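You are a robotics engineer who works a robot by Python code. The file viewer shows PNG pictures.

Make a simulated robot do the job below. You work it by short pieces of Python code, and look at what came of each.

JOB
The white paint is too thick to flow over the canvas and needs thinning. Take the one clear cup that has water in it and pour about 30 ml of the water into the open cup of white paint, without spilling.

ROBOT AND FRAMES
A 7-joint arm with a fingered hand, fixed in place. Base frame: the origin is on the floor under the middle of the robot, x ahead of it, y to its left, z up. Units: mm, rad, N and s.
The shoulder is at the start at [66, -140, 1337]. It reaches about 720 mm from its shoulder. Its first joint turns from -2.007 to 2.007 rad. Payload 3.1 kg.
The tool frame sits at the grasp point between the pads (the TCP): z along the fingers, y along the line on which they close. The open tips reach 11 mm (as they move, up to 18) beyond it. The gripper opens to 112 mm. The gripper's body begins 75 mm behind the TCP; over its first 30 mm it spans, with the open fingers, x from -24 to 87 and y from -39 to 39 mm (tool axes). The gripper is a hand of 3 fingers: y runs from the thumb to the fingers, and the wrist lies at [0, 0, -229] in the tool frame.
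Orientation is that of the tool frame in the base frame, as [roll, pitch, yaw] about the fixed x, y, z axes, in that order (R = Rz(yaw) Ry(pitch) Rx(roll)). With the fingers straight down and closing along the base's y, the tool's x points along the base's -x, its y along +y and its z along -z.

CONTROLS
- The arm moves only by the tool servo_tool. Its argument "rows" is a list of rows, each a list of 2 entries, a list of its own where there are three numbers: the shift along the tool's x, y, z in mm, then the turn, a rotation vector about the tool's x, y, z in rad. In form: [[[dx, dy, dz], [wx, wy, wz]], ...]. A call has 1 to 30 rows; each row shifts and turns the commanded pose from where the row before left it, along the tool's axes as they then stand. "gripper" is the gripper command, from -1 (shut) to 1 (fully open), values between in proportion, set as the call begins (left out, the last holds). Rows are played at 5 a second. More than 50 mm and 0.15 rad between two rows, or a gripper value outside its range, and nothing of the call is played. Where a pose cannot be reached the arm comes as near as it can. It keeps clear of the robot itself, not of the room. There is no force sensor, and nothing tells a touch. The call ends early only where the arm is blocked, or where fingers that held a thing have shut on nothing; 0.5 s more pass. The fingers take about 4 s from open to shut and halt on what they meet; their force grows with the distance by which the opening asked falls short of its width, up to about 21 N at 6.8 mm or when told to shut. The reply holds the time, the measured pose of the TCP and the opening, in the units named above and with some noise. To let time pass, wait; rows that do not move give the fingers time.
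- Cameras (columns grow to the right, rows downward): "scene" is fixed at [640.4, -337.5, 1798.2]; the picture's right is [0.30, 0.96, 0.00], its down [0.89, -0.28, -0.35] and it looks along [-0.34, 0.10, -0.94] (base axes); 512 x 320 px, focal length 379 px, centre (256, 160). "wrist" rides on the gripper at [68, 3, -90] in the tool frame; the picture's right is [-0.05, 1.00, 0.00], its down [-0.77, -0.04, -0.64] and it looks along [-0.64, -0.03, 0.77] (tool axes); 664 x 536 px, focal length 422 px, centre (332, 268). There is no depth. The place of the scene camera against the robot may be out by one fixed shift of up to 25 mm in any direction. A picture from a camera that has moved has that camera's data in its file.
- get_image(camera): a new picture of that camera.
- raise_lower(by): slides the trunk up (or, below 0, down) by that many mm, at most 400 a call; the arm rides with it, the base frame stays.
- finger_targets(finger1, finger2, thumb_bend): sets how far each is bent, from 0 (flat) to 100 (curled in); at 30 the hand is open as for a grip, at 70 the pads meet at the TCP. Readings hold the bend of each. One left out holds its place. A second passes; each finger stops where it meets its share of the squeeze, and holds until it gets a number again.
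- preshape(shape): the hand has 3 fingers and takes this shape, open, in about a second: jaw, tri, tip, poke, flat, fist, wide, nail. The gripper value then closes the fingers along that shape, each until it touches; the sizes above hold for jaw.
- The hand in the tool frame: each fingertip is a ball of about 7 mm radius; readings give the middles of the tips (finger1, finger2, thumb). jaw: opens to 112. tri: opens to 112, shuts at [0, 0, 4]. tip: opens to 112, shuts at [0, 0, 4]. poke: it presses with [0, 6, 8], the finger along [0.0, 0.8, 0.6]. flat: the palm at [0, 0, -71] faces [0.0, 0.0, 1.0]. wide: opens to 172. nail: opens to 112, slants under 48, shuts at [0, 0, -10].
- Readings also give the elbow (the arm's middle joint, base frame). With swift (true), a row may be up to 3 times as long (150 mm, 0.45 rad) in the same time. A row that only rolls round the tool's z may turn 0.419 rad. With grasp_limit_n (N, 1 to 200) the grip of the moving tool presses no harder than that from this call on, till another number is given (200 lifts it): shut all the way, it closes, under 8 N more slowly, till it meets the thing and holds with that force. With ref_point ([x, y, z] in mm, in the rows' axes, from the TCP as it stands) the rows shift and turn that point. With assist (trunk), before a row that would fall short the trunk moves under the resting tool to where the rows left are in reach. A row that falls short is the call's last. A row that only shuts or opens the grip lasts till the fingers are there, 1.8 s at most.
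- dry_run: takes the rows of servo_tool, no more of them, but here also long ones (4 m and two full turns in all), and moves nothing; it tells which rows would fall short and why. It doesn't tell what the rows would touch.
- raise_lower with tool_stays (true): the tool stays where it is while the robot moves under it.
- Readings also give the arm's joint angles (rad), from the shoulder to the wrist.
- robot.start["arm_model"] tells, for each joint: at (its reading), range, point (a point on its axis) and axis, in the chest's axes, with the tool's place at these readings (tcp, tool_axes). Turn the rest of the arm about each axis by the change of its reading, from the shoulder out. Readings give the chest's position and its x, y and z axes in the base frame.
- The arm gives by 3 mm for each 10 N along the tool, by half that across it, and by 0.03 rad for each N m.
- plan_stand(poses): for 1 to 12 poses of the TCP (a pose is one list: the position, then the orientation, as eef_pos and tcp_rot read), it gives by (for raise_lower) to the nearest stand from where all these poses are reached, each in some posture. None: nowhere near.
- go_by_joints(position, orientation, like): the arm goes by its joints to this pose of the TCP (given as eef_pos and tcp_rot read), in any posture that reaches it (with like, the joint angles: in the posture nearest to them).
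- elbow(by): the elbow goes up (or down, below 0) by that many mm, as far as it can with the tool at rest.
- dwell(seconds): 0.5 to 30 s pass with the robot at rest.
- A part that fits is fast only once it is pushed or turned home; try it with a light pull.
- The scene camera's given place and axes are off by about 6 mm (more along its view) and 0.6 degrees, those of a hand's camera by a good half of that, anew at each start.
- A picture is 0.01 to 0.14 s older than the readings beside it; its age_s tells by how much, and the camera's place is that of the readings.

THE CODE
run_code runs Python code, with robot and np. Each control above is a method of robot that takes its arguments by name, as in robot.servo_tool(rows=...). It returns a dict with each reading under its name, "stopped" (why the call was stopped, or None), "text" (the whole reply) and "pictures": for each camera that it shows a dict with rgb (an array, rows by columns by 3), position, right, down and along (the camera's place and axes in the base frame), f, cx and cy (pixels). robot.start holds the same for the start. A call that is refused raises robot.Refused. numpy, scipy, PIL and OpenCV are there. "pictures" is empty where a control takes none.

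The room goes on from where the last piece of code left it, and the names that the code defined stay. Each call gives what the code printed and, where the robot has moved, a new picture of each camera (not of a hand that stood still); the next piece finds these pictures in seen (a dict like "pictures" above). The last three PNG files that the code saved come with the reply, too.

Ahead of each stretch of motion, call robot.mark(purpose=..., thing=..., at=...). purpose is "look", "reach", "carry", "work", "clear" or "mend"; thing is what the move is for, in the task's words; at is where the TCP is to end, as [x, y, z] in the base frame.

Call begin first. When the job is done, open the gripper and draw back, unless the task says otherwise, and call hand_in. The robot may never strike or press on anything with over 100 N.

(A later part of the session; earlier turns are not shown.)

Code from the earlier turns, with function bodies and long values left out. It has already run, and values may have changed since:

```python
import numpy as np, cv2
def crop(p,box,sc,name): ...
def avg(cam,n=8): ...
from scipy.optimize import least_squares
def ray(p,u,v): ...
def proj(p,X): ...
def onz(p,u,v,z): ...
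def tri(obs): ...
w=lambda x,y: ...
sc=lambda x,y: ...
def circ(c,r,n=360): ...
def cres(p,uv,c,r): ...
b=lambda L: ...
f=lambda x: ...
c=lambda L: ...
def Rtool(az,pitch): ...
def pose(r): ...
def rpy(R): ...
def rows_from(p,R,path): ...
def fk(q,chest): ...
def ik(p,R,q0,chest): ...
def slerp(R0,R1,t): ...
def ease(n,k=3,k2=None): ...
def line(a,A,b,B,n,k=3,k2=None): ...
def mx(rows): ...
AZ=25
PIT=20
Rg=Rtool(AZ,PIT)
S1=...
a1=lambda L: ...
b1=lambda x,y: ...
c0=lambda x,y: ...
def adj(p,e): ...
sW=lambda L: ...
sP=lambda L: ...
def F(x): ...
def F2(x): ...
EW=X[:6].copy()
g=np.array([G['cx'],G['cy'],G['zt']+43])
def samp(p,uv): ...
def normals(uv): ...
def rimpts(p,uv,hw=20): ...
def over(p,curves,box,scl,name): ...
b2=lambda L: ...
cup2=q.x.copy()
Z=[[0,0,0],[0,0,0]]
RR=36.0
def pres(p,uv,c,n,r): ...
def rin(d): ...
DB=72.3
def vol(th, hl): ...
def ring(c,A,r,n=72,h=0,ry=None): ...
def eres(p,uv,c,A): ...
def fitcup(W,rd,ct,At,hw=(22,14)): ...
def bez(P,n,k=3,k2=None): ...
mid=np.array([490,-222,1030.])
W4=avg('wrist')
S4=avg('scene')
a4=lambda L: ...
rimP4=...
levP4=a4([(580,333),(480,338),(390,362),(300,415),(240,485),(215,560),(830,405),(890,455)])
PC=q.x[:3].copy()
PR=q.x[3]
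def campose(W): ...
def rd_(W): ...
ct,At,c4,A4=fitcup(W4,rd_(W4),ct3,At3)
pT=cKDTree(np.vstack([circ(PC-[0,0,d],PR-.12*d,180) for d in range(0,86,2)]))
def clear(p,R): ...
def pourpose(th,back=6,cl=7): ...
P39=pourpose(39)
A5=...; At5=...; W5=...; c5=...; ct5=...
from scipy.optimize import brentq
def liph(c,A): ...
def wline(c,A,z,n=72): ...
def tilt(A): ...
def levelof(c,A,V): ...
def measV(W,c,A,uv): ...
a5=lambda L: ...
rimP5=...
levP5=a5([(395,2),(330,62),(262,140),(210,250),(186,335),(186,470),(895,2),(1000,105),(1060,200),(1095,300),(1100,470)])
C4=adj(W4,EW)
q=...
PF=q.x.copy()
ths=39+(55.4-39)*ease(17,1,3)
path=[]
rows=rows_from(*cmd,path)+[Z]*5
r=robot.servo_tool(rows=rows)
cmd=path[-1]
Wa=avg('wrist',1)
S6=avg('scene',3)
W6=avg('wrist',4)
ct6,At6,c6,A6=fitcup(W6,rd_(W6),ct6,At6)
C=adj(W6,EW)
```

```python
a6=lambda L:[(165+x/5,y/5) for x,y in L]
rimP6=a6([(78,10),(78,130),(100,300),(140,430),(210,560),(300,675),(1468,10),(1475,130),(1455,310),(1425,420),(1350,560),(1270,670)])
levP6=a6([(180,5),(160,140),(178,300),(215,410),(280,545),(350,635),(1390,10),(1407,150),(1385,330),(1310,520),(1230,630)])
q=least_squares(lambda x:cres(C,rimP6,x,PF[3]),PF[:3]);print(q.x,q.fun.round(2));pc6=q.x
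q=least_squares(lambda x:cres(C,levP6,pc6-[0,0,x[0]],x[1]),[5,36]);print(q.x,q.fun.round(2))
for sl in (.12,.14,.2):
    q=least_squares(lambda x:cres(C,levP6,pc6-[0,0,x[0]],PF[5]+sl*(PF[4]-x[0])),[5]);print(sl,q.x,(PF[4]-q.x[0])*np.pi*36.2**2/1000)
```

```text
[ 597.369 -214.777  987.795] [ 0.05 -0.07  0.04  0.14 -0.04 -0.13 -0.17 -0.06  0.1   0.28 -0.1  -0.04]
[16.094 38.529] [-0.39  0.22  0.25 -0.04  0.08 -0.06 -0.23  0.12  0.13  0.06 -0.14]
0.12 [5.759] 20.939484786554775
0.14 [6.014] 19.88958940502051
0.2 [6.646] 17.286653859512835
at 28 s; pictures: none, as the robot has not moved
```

```python
n=16;e=ease(n,2,4);thE=55.4
path=[]
for t in e:
    th=thE*(1-t);path.append((cmd[0]+(mid-cmd[0])*np.array([t*t,t*t,1-(1-t)**2]),Rtool(AZ,PIT+th)))
cl=[round(float(clear(*x)),1) for x in path];print(cl)
assert min(cl)>6.5
robot.mark(purpose='carry',thing='clear cup with water, upright and back toward its place',at=mid.tolist())
r=robot.servo_tool(rows=rows_from(*cmd,path));cmd=path[-1];print(r['text'])
import time;time.sleep(2)
W7=avg('wrist',5);S7=avg('scene',5)
ct7,At7,c7,A7=fitcup(W7,rd_(W7),ct6,At6)
crop(W7,(300,20,560,240),5,'a.png')
crop(W7,(200,160,470,420),5,'b.png')
crop(W4,(200,160,470,420),5,'c.png')
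```

```text
[8.0, 8.3, 8.8, 9.5, 10.5, 11.8, 13.5, 15.9, 18.8, 22.5, 26.8, 32.0, 36.6, 40.3, 43.0, 44.3]
time: 31.6
eef_pos: [488.2, -221.9, 1028.2]
tcp_rot: [-3.135, -1.225, 0.428]
finger_gap: 53.9
shape: jaw
bend: [52.0, 53.0, 50.0]
fingertips: [[10.3, 32.1, 4.0], [-9.9, 31.1, 4.1], [-0.5, -37.0, 2.7]]
joint angles: [0.929, 0.0, 1.532, 1.698, 1.808, 1.244, -1.662]
elbow: [286.9, -302.0, 1334.2]
joints allow a turn about the tool's z of: [4.538, -1.396]
trunk travel left (down, up): [-934.0, 56.0]
chest position: [1.6, -0.3, 1360.2]
chest axes: [[1.0, 0.0, -0.0007], [0.0, 1.0, 0.0008], [0.0007, -0.0008, 1.0]]
n 69 med 0.028 rim c [ 487.768 -221.791 1060.83 ] axis [0.004 0.003 1.   ] tilt 0.29 in tool [ 29.514  -1.774 -14.257] [ 0.942 -0.004 -0.336]
at 34 s; pictures: scene, wrist, a.png, b.png, c.png
```

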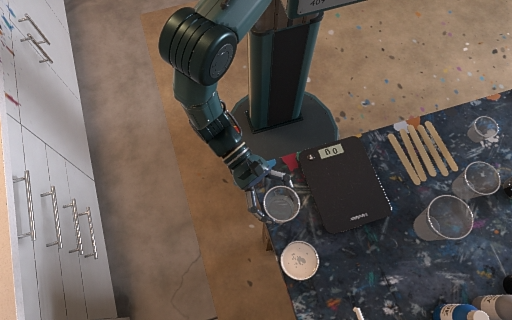

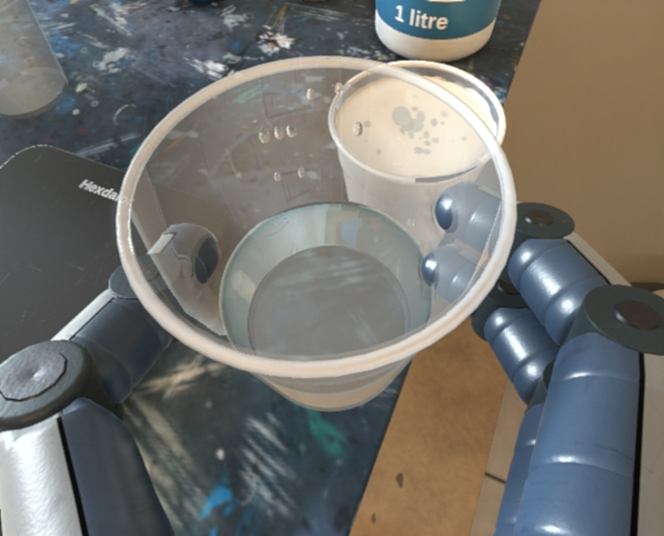

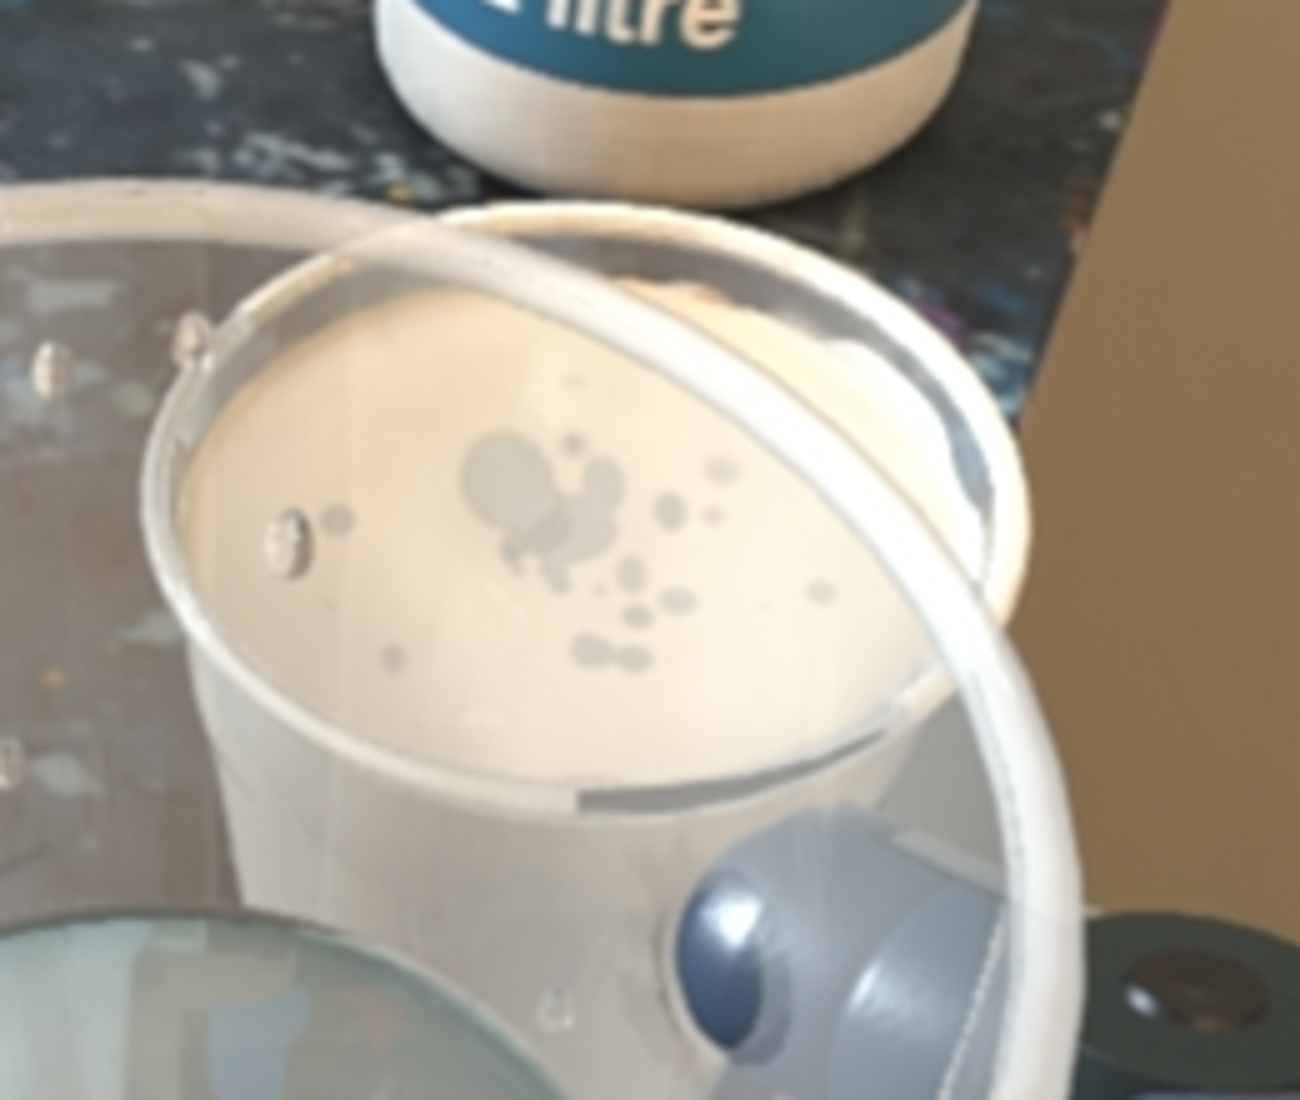

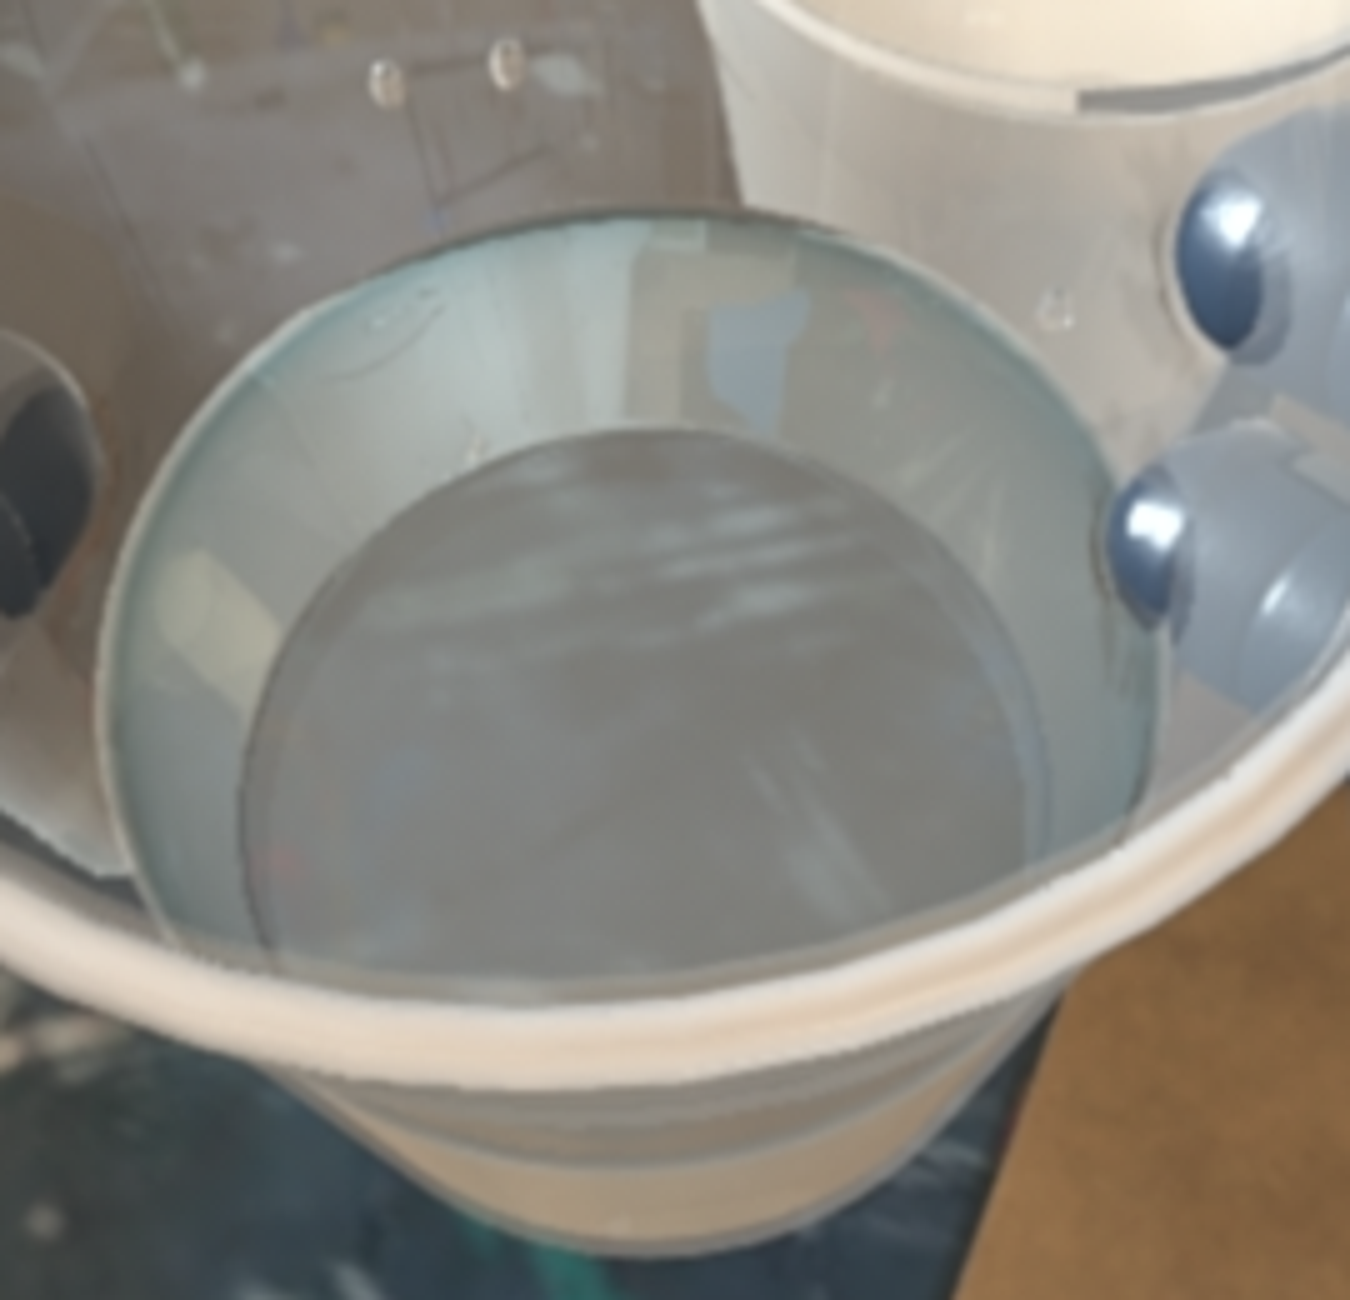

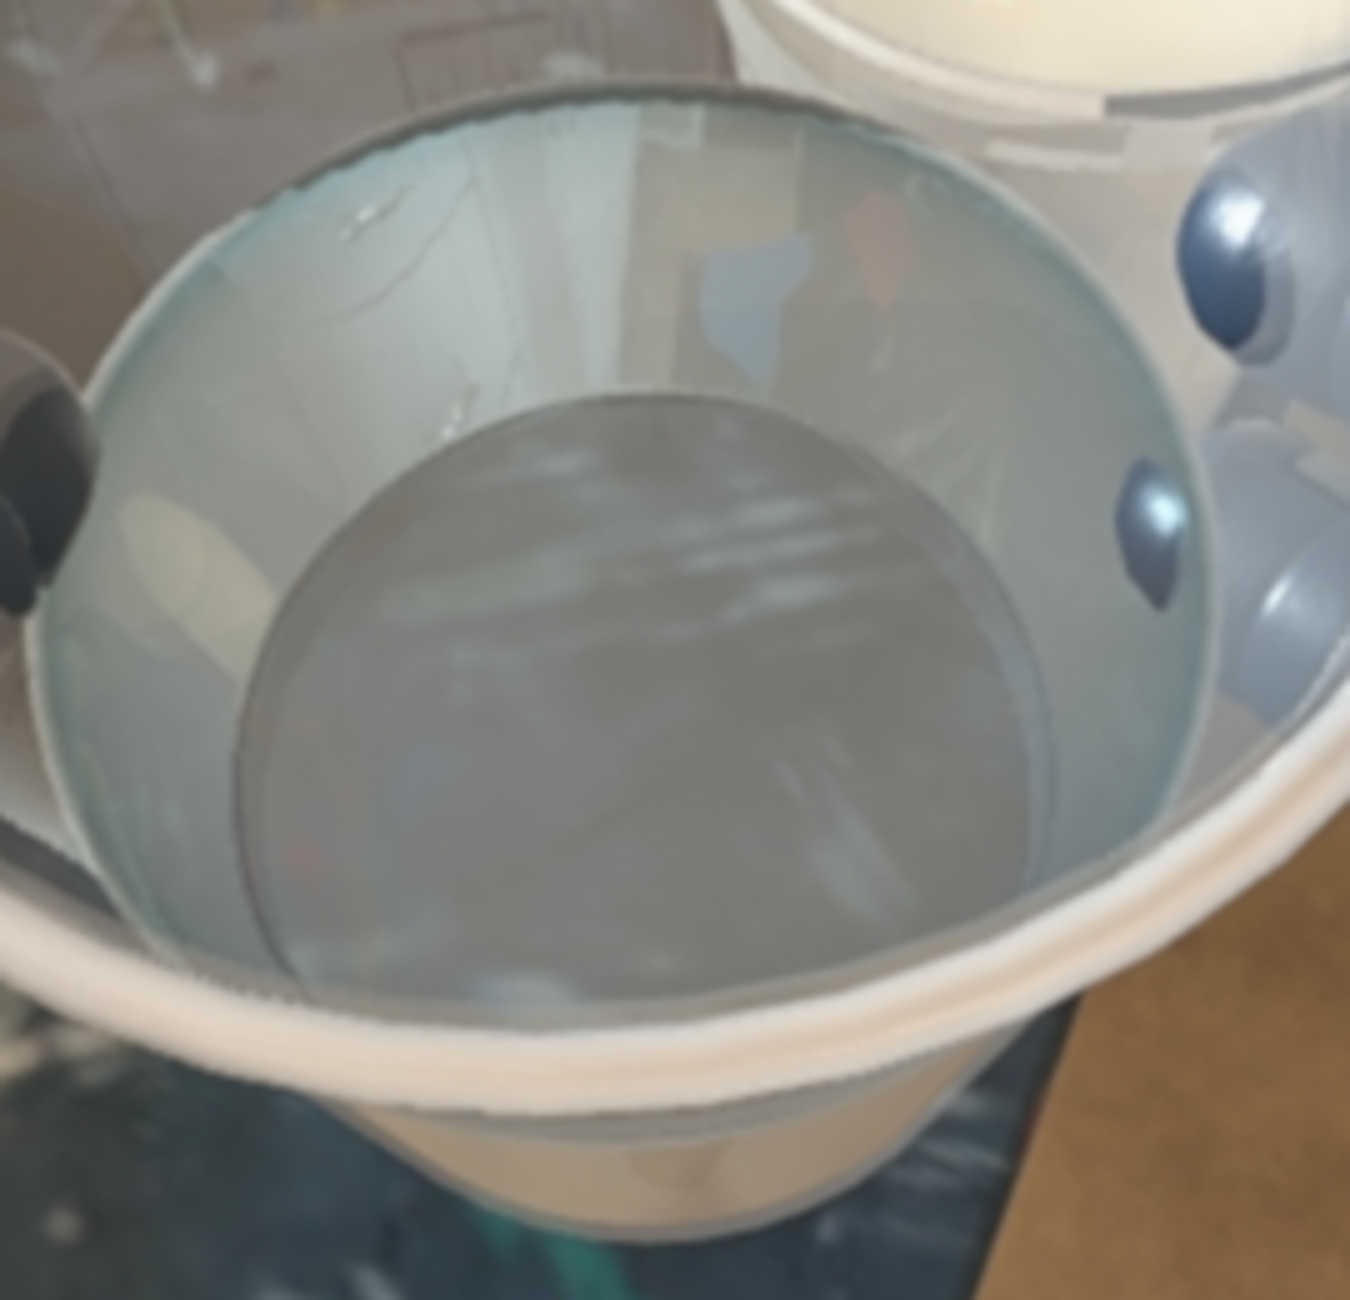

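```python
w4=b2([(650,80),(500,100),(350,150),(205,240),(110,360),(800,95),(950,158),(1080,260),(1170,395),(30,700),(1218,620)])
w7=b2([(650,203),(520,218),(400,255),(300,315),(180,450),(800,215),(930,268),(1040,355),(1100,440),(95,720),(1168,700)])
m4=measV(W4,c4,A4,w4);m7=measV(W7,c7,A7,w7);print(m4);print(m7)
print('poured',np.median([m[1] for m in m4])-np.median([m[1] for m in m7]))
C7=adj(W7,EW)
for Cc,c_,uv in((C4,c4,w4+b2([(620,1143),(480,1128),(800,1120)])),(C7,c7,w7+b2([(620,1168),(480,1148),(800,1140)]))):
    q=least_squares(lambda x:cres(Cc,uv,c_-[0,0,x[0]],x[1]),[35,30]);print(q.x)
rimP7=a4([(560,217),(690,228),(800,264),(900,328),(980,420),(1010,520),(1000,600),(900,715),(770,775),(640,800),(540,798),(400,767),(280,705),(190,610),(157,500),(178,405),(255,305),(330,260),(480,220)])
levP7=a4([(430,287),(350,314),(280,357),(220,412),(185,475),(630,281),(730,305),(810,345)])
q=least_squares(lambda x:cres(C7,rimP7,x,PF[3]),PF[:3]);pc7=q.x;print(pc7,abs(q.fun).max())
q=least_squares(lambda x:cres(C4,rimP4,x,PF[3]),PF[:3]);pc4=q.x;print(pc4,abs(q.fun).max())
for Cc,pc,uv in((C4,pc4,levP4),(C7,pc7,levP7)):
    print(least_squares(lambda x:cres(Cc,uv,pc-[0,0,x[0]],x[1]),[8,36]).x,least_squares(lambda x:cres(Cc,uv,pc-[0,0,x[0]],36.8-.12*x[0]),[8]).x)
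D=np.abs(S7['rgbf']-S4['rgbf']);crop(np.clip(D*6,0,255).astype(np.uint8),(220,170,380,320),6,'a.png')
crop(S7,(220,170,380,320),6,'b.png')
```

```text
[(-31.5, 96.9), (-31.85, 95.9), (-31.7, 96.4), (-31.25, 97.7), (-31.8, 96.1), (-31.25, 97.7), (-31.55, 96.8), (-31.8, 96.1), (-32.45, 94.2), (-31.25, 97.7), (-32.55, 93.9)]
[(-41.05, 71.0), (-41.15, 70.7), (-40.9, 71.4), (-41.0, 71.1), (-41.55, 69.7), (-40.35, 72.9), (-40.35, 72.9), (-40.55, 72.3), (-41.05, 71.0), (-40.5, 72.5), (-40.8, 71.7)]
poured 25.0
[31.365 29.939]
[41.308 29.027]
[ 597.757 -214.501  987.868] 0.5419014669065945
[ 596.304 -214.976  989.225] 0.4911979341238961
[10.51  34.915] [11.044]
[ 5.249 36.526] [4.968]
at 34 s; pictures: a.png, b.png
```

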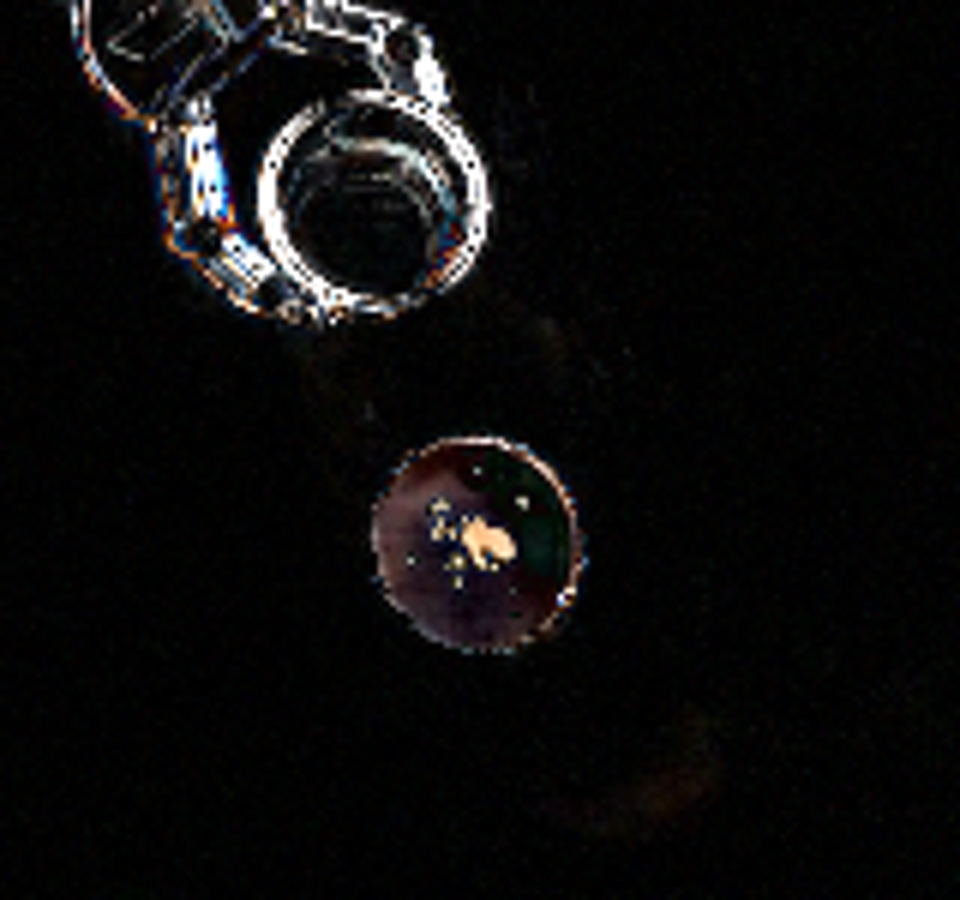

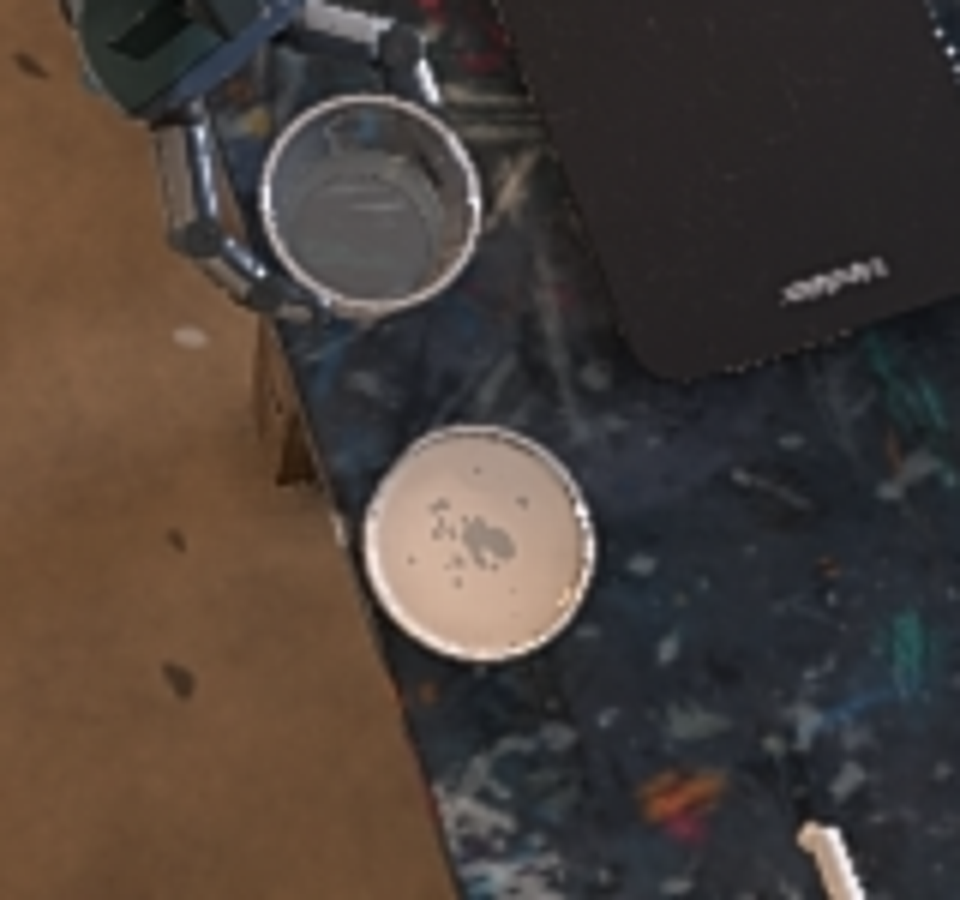

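```python
v=np.array([1,2.2,3.4,4.4,4.8,4.8,4.8,4.8,4.5,4,3.4,2.8,2.3,1.9,1.5,1.3,1.1,1,.9,.8,.7,.5,.3]);TH2=57.1;ths=np.cumsum(v)/v.sum()*TH2
path=[]
for th in ths:
    if th<39:
        t=th/39;u=1-(1-t)**1.3;path.append((mid+(P39[0]+[0,0,1.5]-mid)*np.array([u,u,t*t]),Rtool(AZ,PIT+th)))
    else:
        p,R=pourpose(th);path.append((p+[0,0,1.5],R))
cl=[round(float(clear(*x)),1) for x in path];print(cl);assert min(cl)>7
robot.mark(purpose='work',thing='pour the last 5 ml of water into the open cup of white paint',at=path[-1][0].tolist())
r=robot.servo_tool(rows=rows_from(*cmd,path)+[Z]*5);cmd=path[-1];print(r['text'])
W8=avg('wrist',2)
ct8,At8,c8,A8=fitcup(W8,rd_(W8),ct6,At6)
crop(W8,(165,0,475,200),5,'b.png')
```

```text
[42.9, 39.8, 35.2, 29.5, 23.8, 18.8, 14.6, 11.3, 9.1, 8.0, 8.1, 8.1, 8.2, 8.2, 8.2, 8.3, 8.2, 8.2, 8.3, 8.3, 8.3, 8.3, 8.3]
time: 39.2
eef_pos: [551.3, -236.9, 1022.2]
tcp_rot: [-3.137, -0.223, 0.434]
finger_gap: 53.9
shape: jaw
bend: [52.0, 53.0, 50.0]
fingertips: [[10.3, 32.1, 4.0], [-9.9, 31.1, 4.1], [-0.5, -37.0, 2.7]]
joint angles: [0.531, -0.005, 1.155, 1.449, 0.44, 0.447, 0.222]
elbow: [378.4, -187.9, 1422.0]
joints allow a turn about the tool's z of: [2.793, -3.665]
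trunk travel left (down, up): [-934.0, 56.0]
chest position: [3.0, -1.0, 1359.9]
chest axes: [[1.0, 0.0, -0.0016], [0.0, 1.0, 0.0003], [0.0016, -0.0003, 1.0]]
n 63 med 0.037 rim c [ 575.071 -224.722 1042.702] axis [0.765 0.354 0.538] tilt 57.47 in tool [ 29.539  -1.757 -14.243] [ 0.941 -0.002 -0.338]
at 40 s; pictures: scene, wrist, b.png
```

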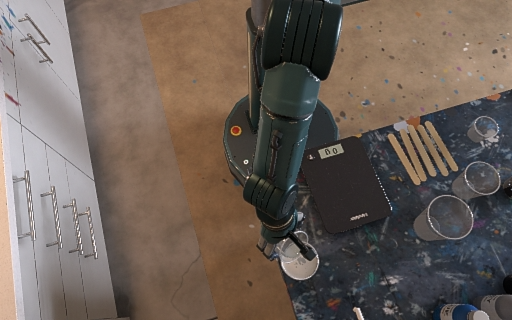

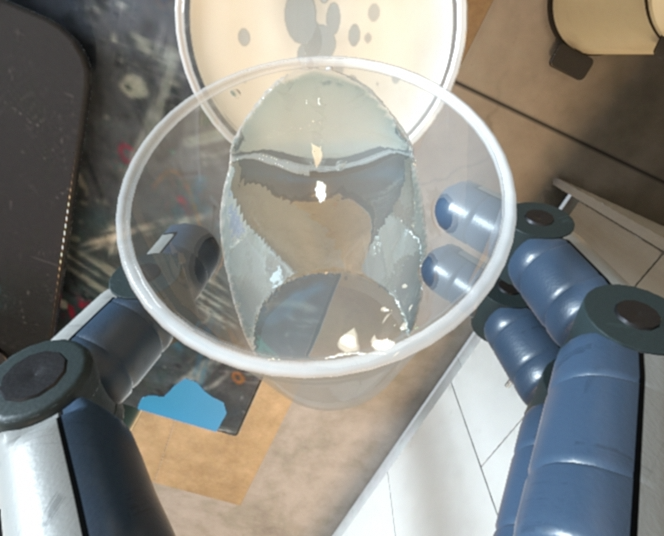

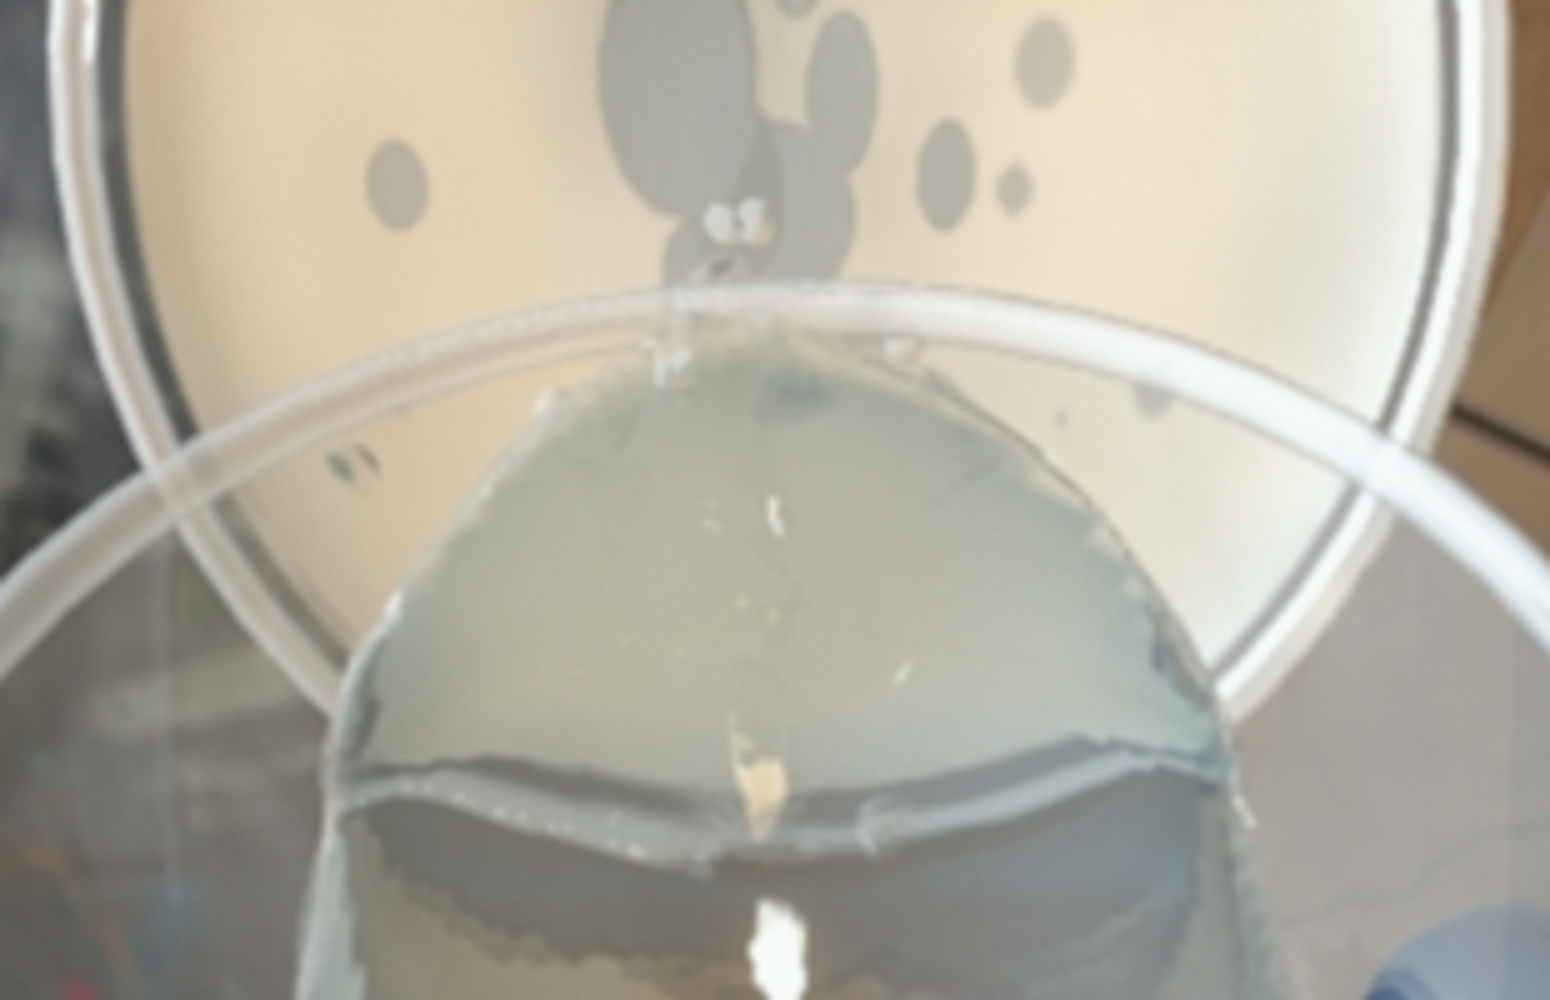

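```python
e=ease(16,2,4)
path=[(cmd[0]+(mid-cmd[0])*np.array([t*t,t*t,1-(1-t)**2]),Rtool(AZ,PIT+TH2*(1-t))) for t in e]
robot.mark(purpose='carry',thing='clear cup with water, upright and back toward its place',at=mid.tolist())
r=robot.servo_tool(rows=rows_from(*cmd,path));cmd=path[-1];print(r['text'])
W9=avg('wrist',5);S9=avg('scene',5)
ct9,At9,c9,A9=fitcup(W9,rd_(W9),ct8,At8)
crop(W9,(300,20,560,240),5,'a.png')
crop(W9,(200,160,470,420),5,'b.png')
D=np.abs(S9['rgbf']-S4['rgbf']);crop(np.clip(D*6,0,255).astype(np.uint8),(220,170,380,320),6,'c.png')
```

```text
time: 43.3
eef_pos: [491.3, -222.3, 1029.7]
tcp_rot: [3.13, -1.22, 0.447]
finger_gap: 53.9
shape: jaw
bend: [52.0, 53.0, 50.0]
fingertips: [[10.3, 32.1, 4.0], [-9.9, 31.1, 4.1], [-0.5, -37.0, 2.7]]
joint angles: [0.918, 0.009, 1.524, 1.705, 1.808, 1.239, -1.667]
elbow: [288.3, -299.9, 1334.4]
joints allow a turn about the tool's z of: [4.538, -1.396]
trunk travel left (down, up): [-934.0, 56.0]
chest position: [0.2, -1.3, 1360.5]
chest axes: [[1.0, 0.0, -0.0008], [0.0, 1.0, 0.0007], [0.0008, -0.0007, 1.0]]
n 67 med 0.025 rim c [ 488.203 -221.019 1060.569] axis [0.004 0.01  1.   ] tilt 0.61 in tool [ 29.546  -1.801 -14.27 ] [ 0.942 -0.004 -0.336]
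at 43 s; pictures: scene, wrist, a.png, b.png, c.png
```

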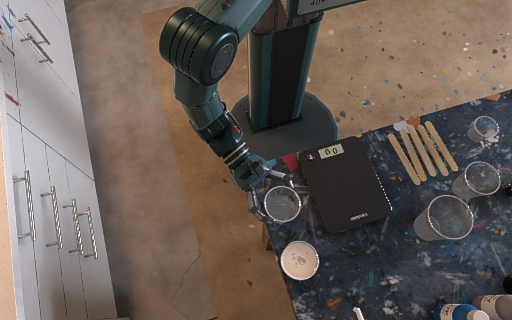

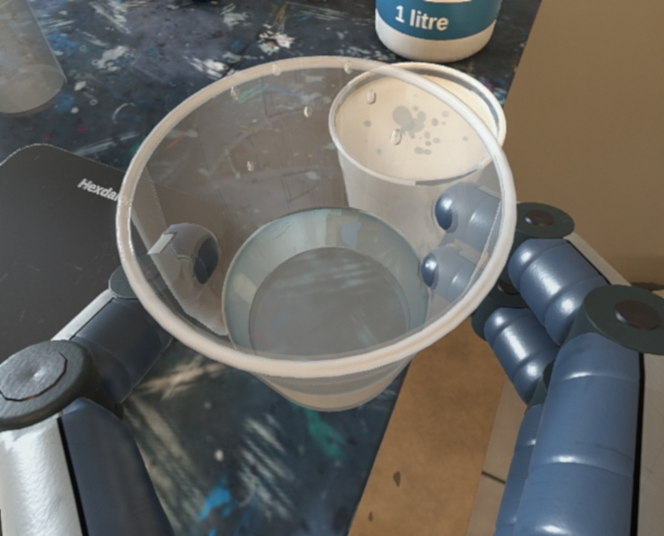

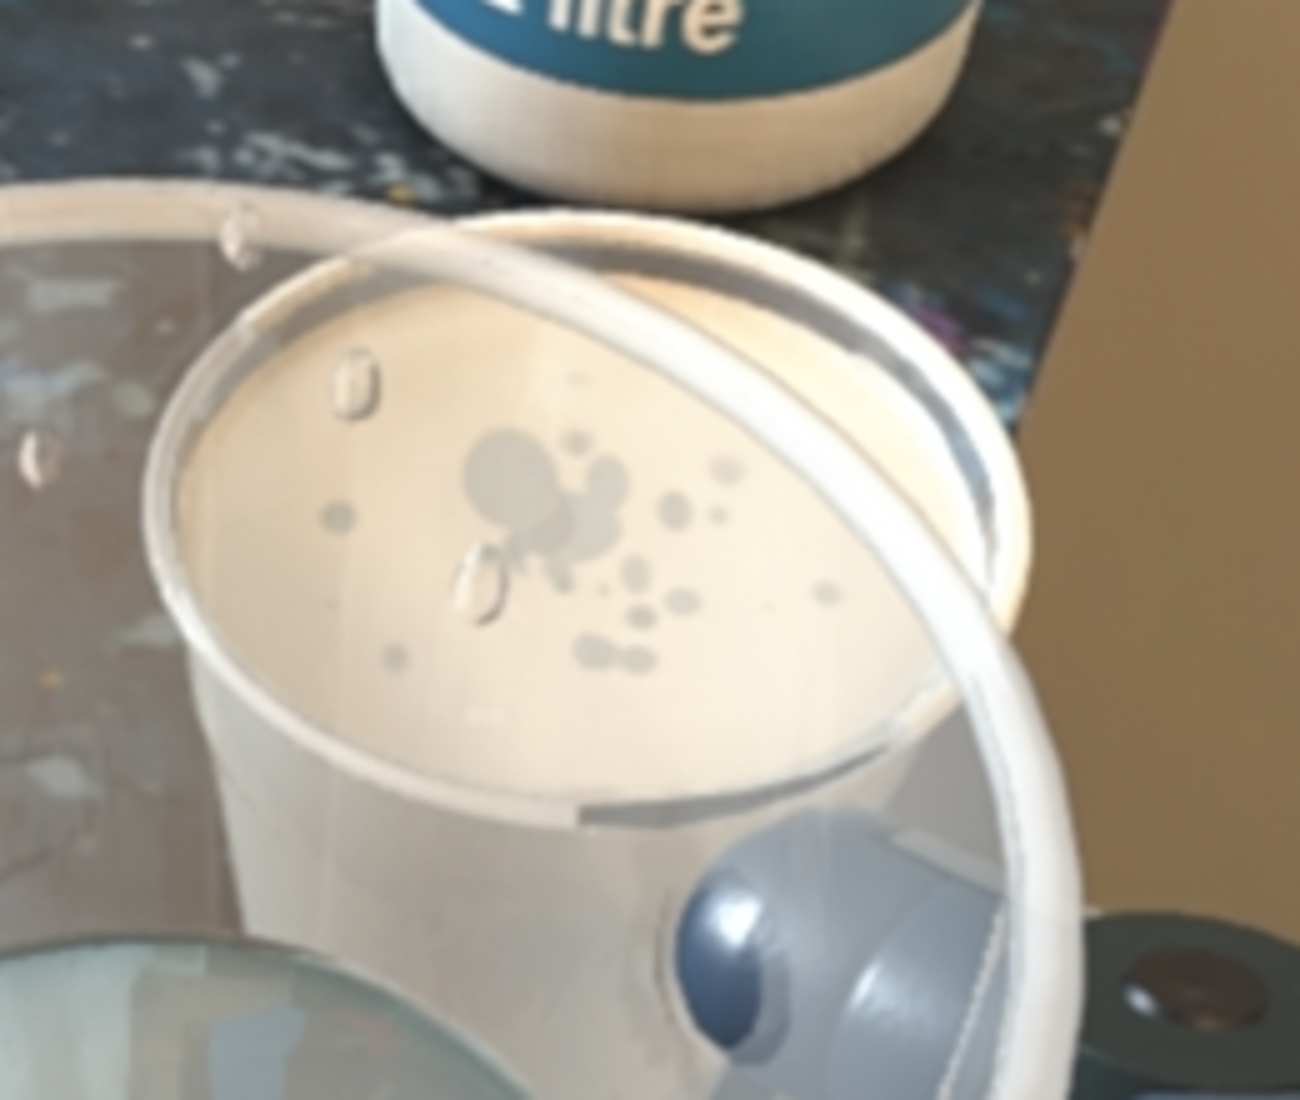

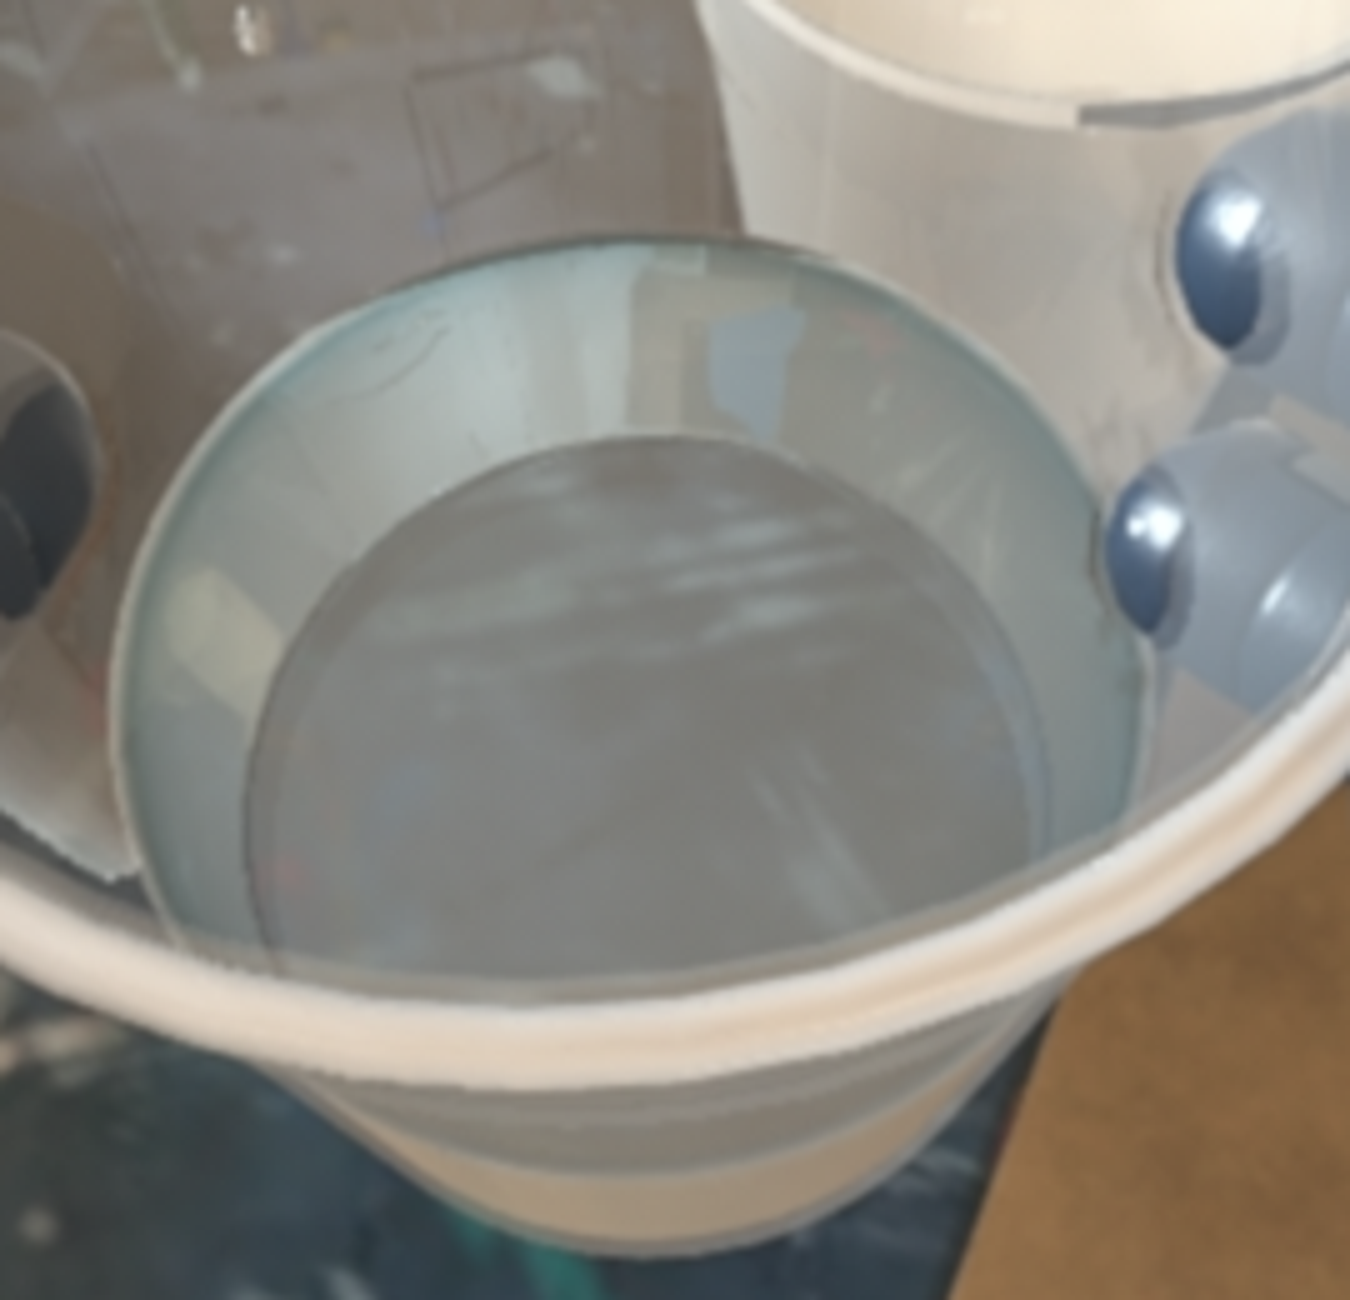

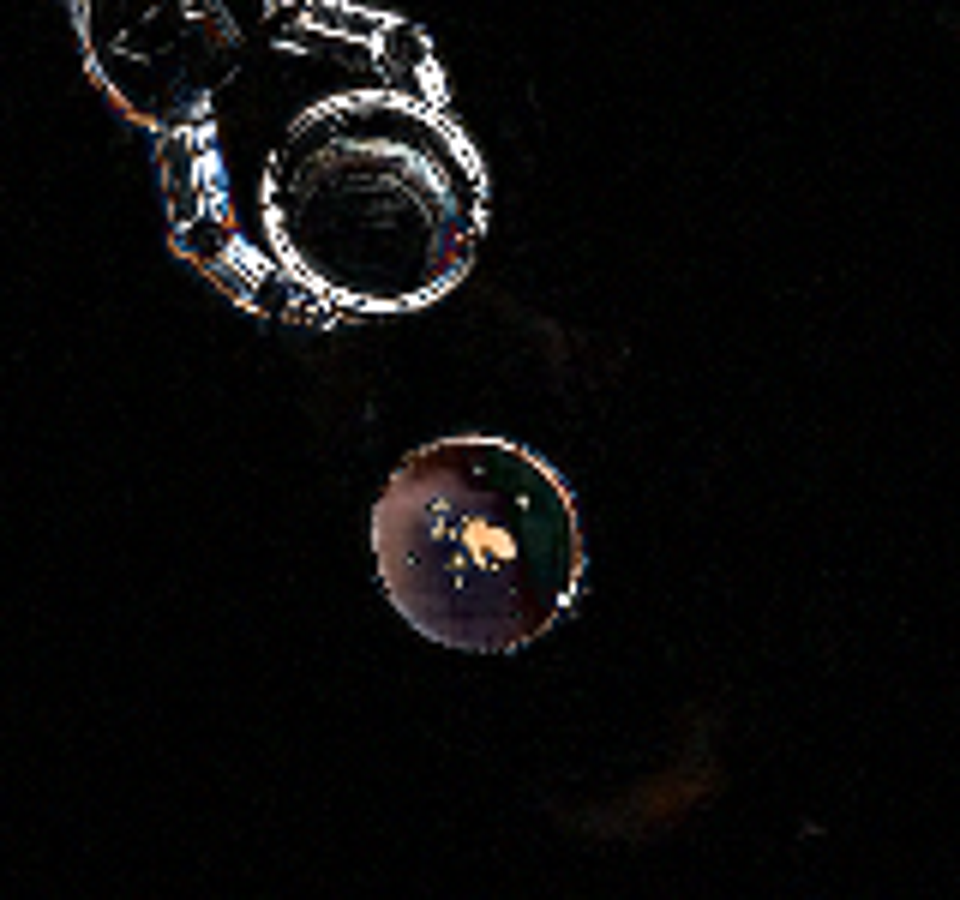

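```python
w9=b2([(650,230),(520,245),(400,285),(300,337),(180,470),(800,245),(920,300),(1030,390),(1090,480),(108,740),(1155,720)])
m9=measV(W9,c9,A9,w9);print(m9)
print('poured',np.median([m[1] for m in m4])-np.median([m[1] for m in m9]))
C9=adj(W9,EW)
rimP9=a4([(570,225),(690,236),(800,272),(900,336),(980,428),(1013,530),(1003,605),(900,725),(770,786),(640,811),(540,809),(400,778),(280,715),(192,620),(159,510),(180,412),(255,315),(340,265),(490,229)])
levP9=a4([(420,286),(350,310),(280,353),(220,408),(185,472),(620,274),(730,297),(810,337)])
pc9=least_squares(lambda x:cres(C9,rimP9,x,PF[3]),PF[:3]).x
d9=least_squares(lambda x:cres(C9,levP9,pc9-[0,0,x[0]],36.8-.12*x[0]),[8]).x[0];print(d9,(11.04-d9)*np.pi*36**2/1000)
home=g+[1.5,-1,0.3]
path=[(p_,Rg) for p_ in bez([mid,mid-[70,0,0],home+[0,0,60],home],17,3,8)]
robot.mark(purpose='carry',thing='clear cup with water, back to its place',at=home.tolist())
r=robot.servo_tool(rows=rows_from(*cmd,path));cmd=path[-1];print(r['text'])
W10=avg('wrist',3)
ct10,At10,c10,A10=fitcup(W10,rd_(W10),ct9,At9);print(cup2)
```

```text
[(-43.15, 65.0), (-43.25, 64.7), (-43.15, 65.0), (-42.5, 66.7), (-42.75, 66.0), (-42.6, 66.4), (-43.0, 65.4), (-43.25, 64.7), (-43.95, 62.9), (-42.4, 66.9), (-42.9, 65.6)]
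poured 31.0
3.567567190538061 30.424040664169056
time: 47.1
eef_pos: [374.8, -215.0, 943.0]
tcp_rot: [3.132, -1.22, 0.446]
finger_gap: 53.8
shape: jaw
bend: [52.0, 53.0, 50.0]
fingertips: [[10.3, 32.1, 4.0], [-9.9, 31.1, 4.1], [-0.5, -37.0, 2.7]]
joint angles: [1.141, 0.096, 1.913, 1.473, 1.559, 1.206, -1.834]
elbow: [184.5, -324.5, 1247.7]
joints allow a turn about the tool's z of: [4.712, -1.047]
trunk travel left (down, up): [-934.0, 56.0]
chest position: [0.2, -1.6, 1360.4]
chest axes: [[1.0, 0.0, 0.0001], [0.0, 1.0, 0.0009], [-0.0001, -0.0009, 1.0]]
n 72 med 0.027 rim c [ 371.283 -214.765  974.249] axis [-0.003  0.003  1.   ] tilt 0.25 in tool [ 29.671  -1.706 -14.67 ] [ 0.939 -0.002 -0.344]
[ 371.804 -214.644  976.483]
at 47 s; pictures: scene, wrist
```

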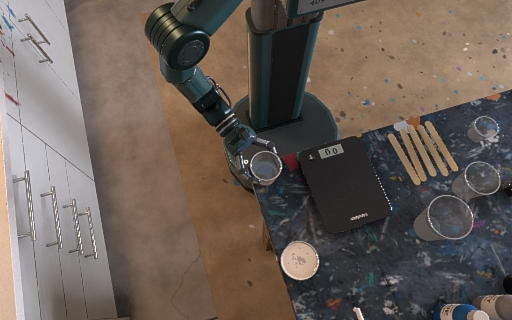

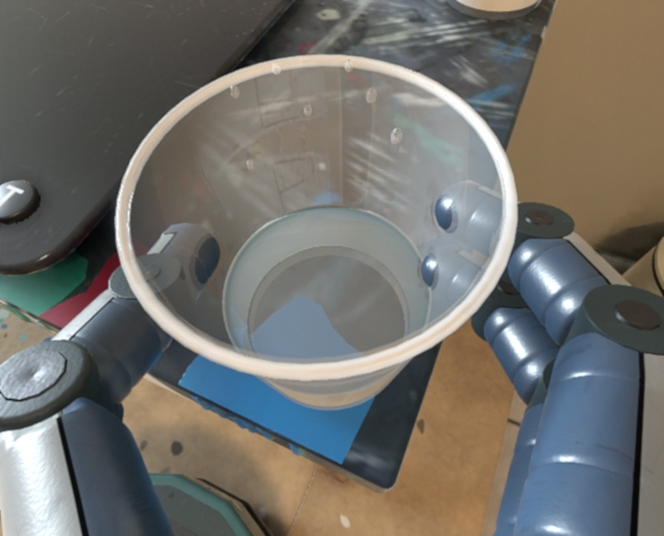

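```python
end=home-115*Rg[:,2]+[0,0,45]
robot.mark(purpose='clear',thing='clear cup with water',at=end.tolist())
r=robot.servo_tool(rows=[Z],gripper=1);print(r['finger_gap'])
if r['finger_gap']>95:
    path=[(p_,Rg) for p_ in bez([home,home-60*Rg[:,2],end],9,2,2)]
    r=robot.servo_tool(rows=rows_from(*cmd,path));cmd=path[-1];print(r['text'])
S11=avg('scene',5)
D=np.abs(S11['rgbf']-S1['rgbf']);crop(np.clip(D*6,0,255).astype(np.uint8),(150,80,512,320),3.5,'c.png')
```

```text
112.2
time: 51.4
eef_pos: [276.6, -260.4, 1026.8]
tcp_rot: [3.13, -1.22, 0.447]
finger_gap: 112.2
shape: jaw
bend: [30.0, 30.0, 30.0]
fingertips: [[10.3, 63.6, 3.4], [-9.8, 62.3, 4.6], [-0.1, -63.9, 3.0]]
joint angles: [1.408, 0.164, 1.541, 1.857, 1.234, 1.121, -1.833]
elbow: [82.5, -377.4, 1329.2]
joints allow a turn about the tool's z of: [4.712, -1.222]
trunk travel left (down, up): [-934.0, 56.0]
chest position: [-1.1, -1.3, 1358.6]
chest axes: [[1.0, 0.0, 0.0005], [0.0, 1.0, 0.0013], [-0.0005, -0.0013, 1.0]]
at 51 s; pictures: scene, wrist, c.png
```

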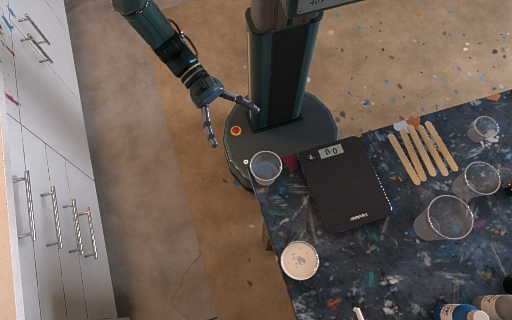

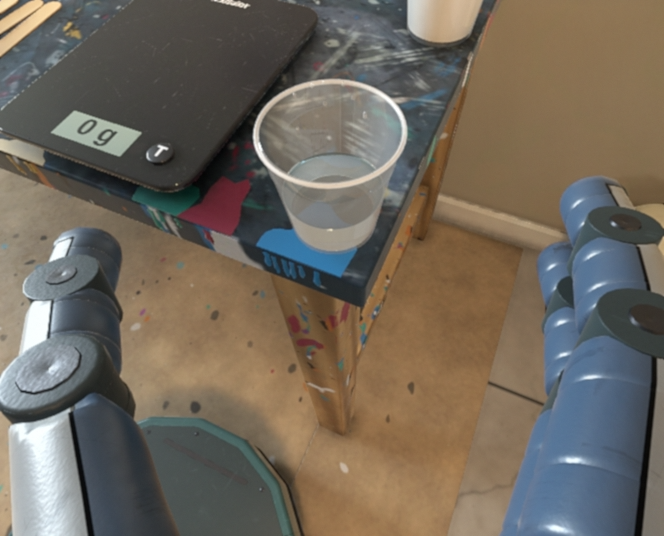

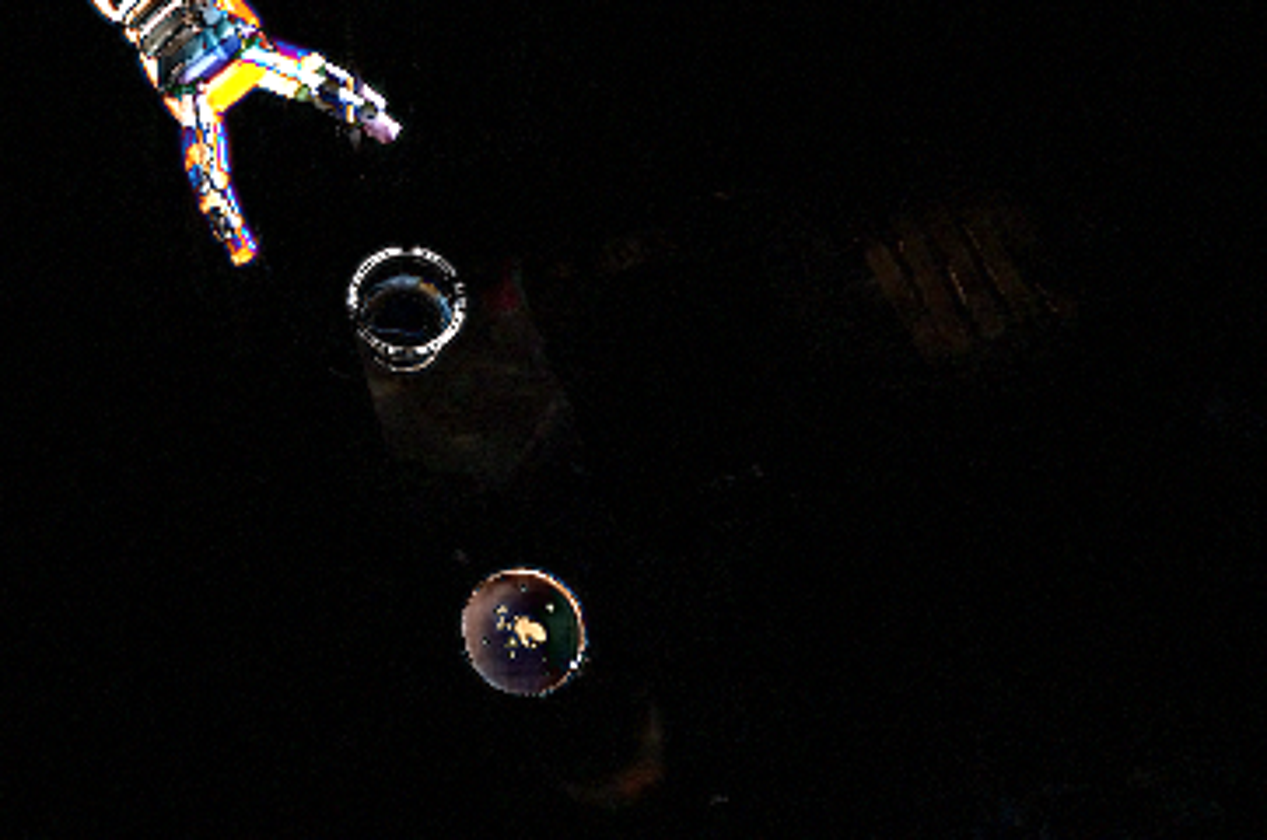

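Request:
hand_in()

```text
Handed in.
```

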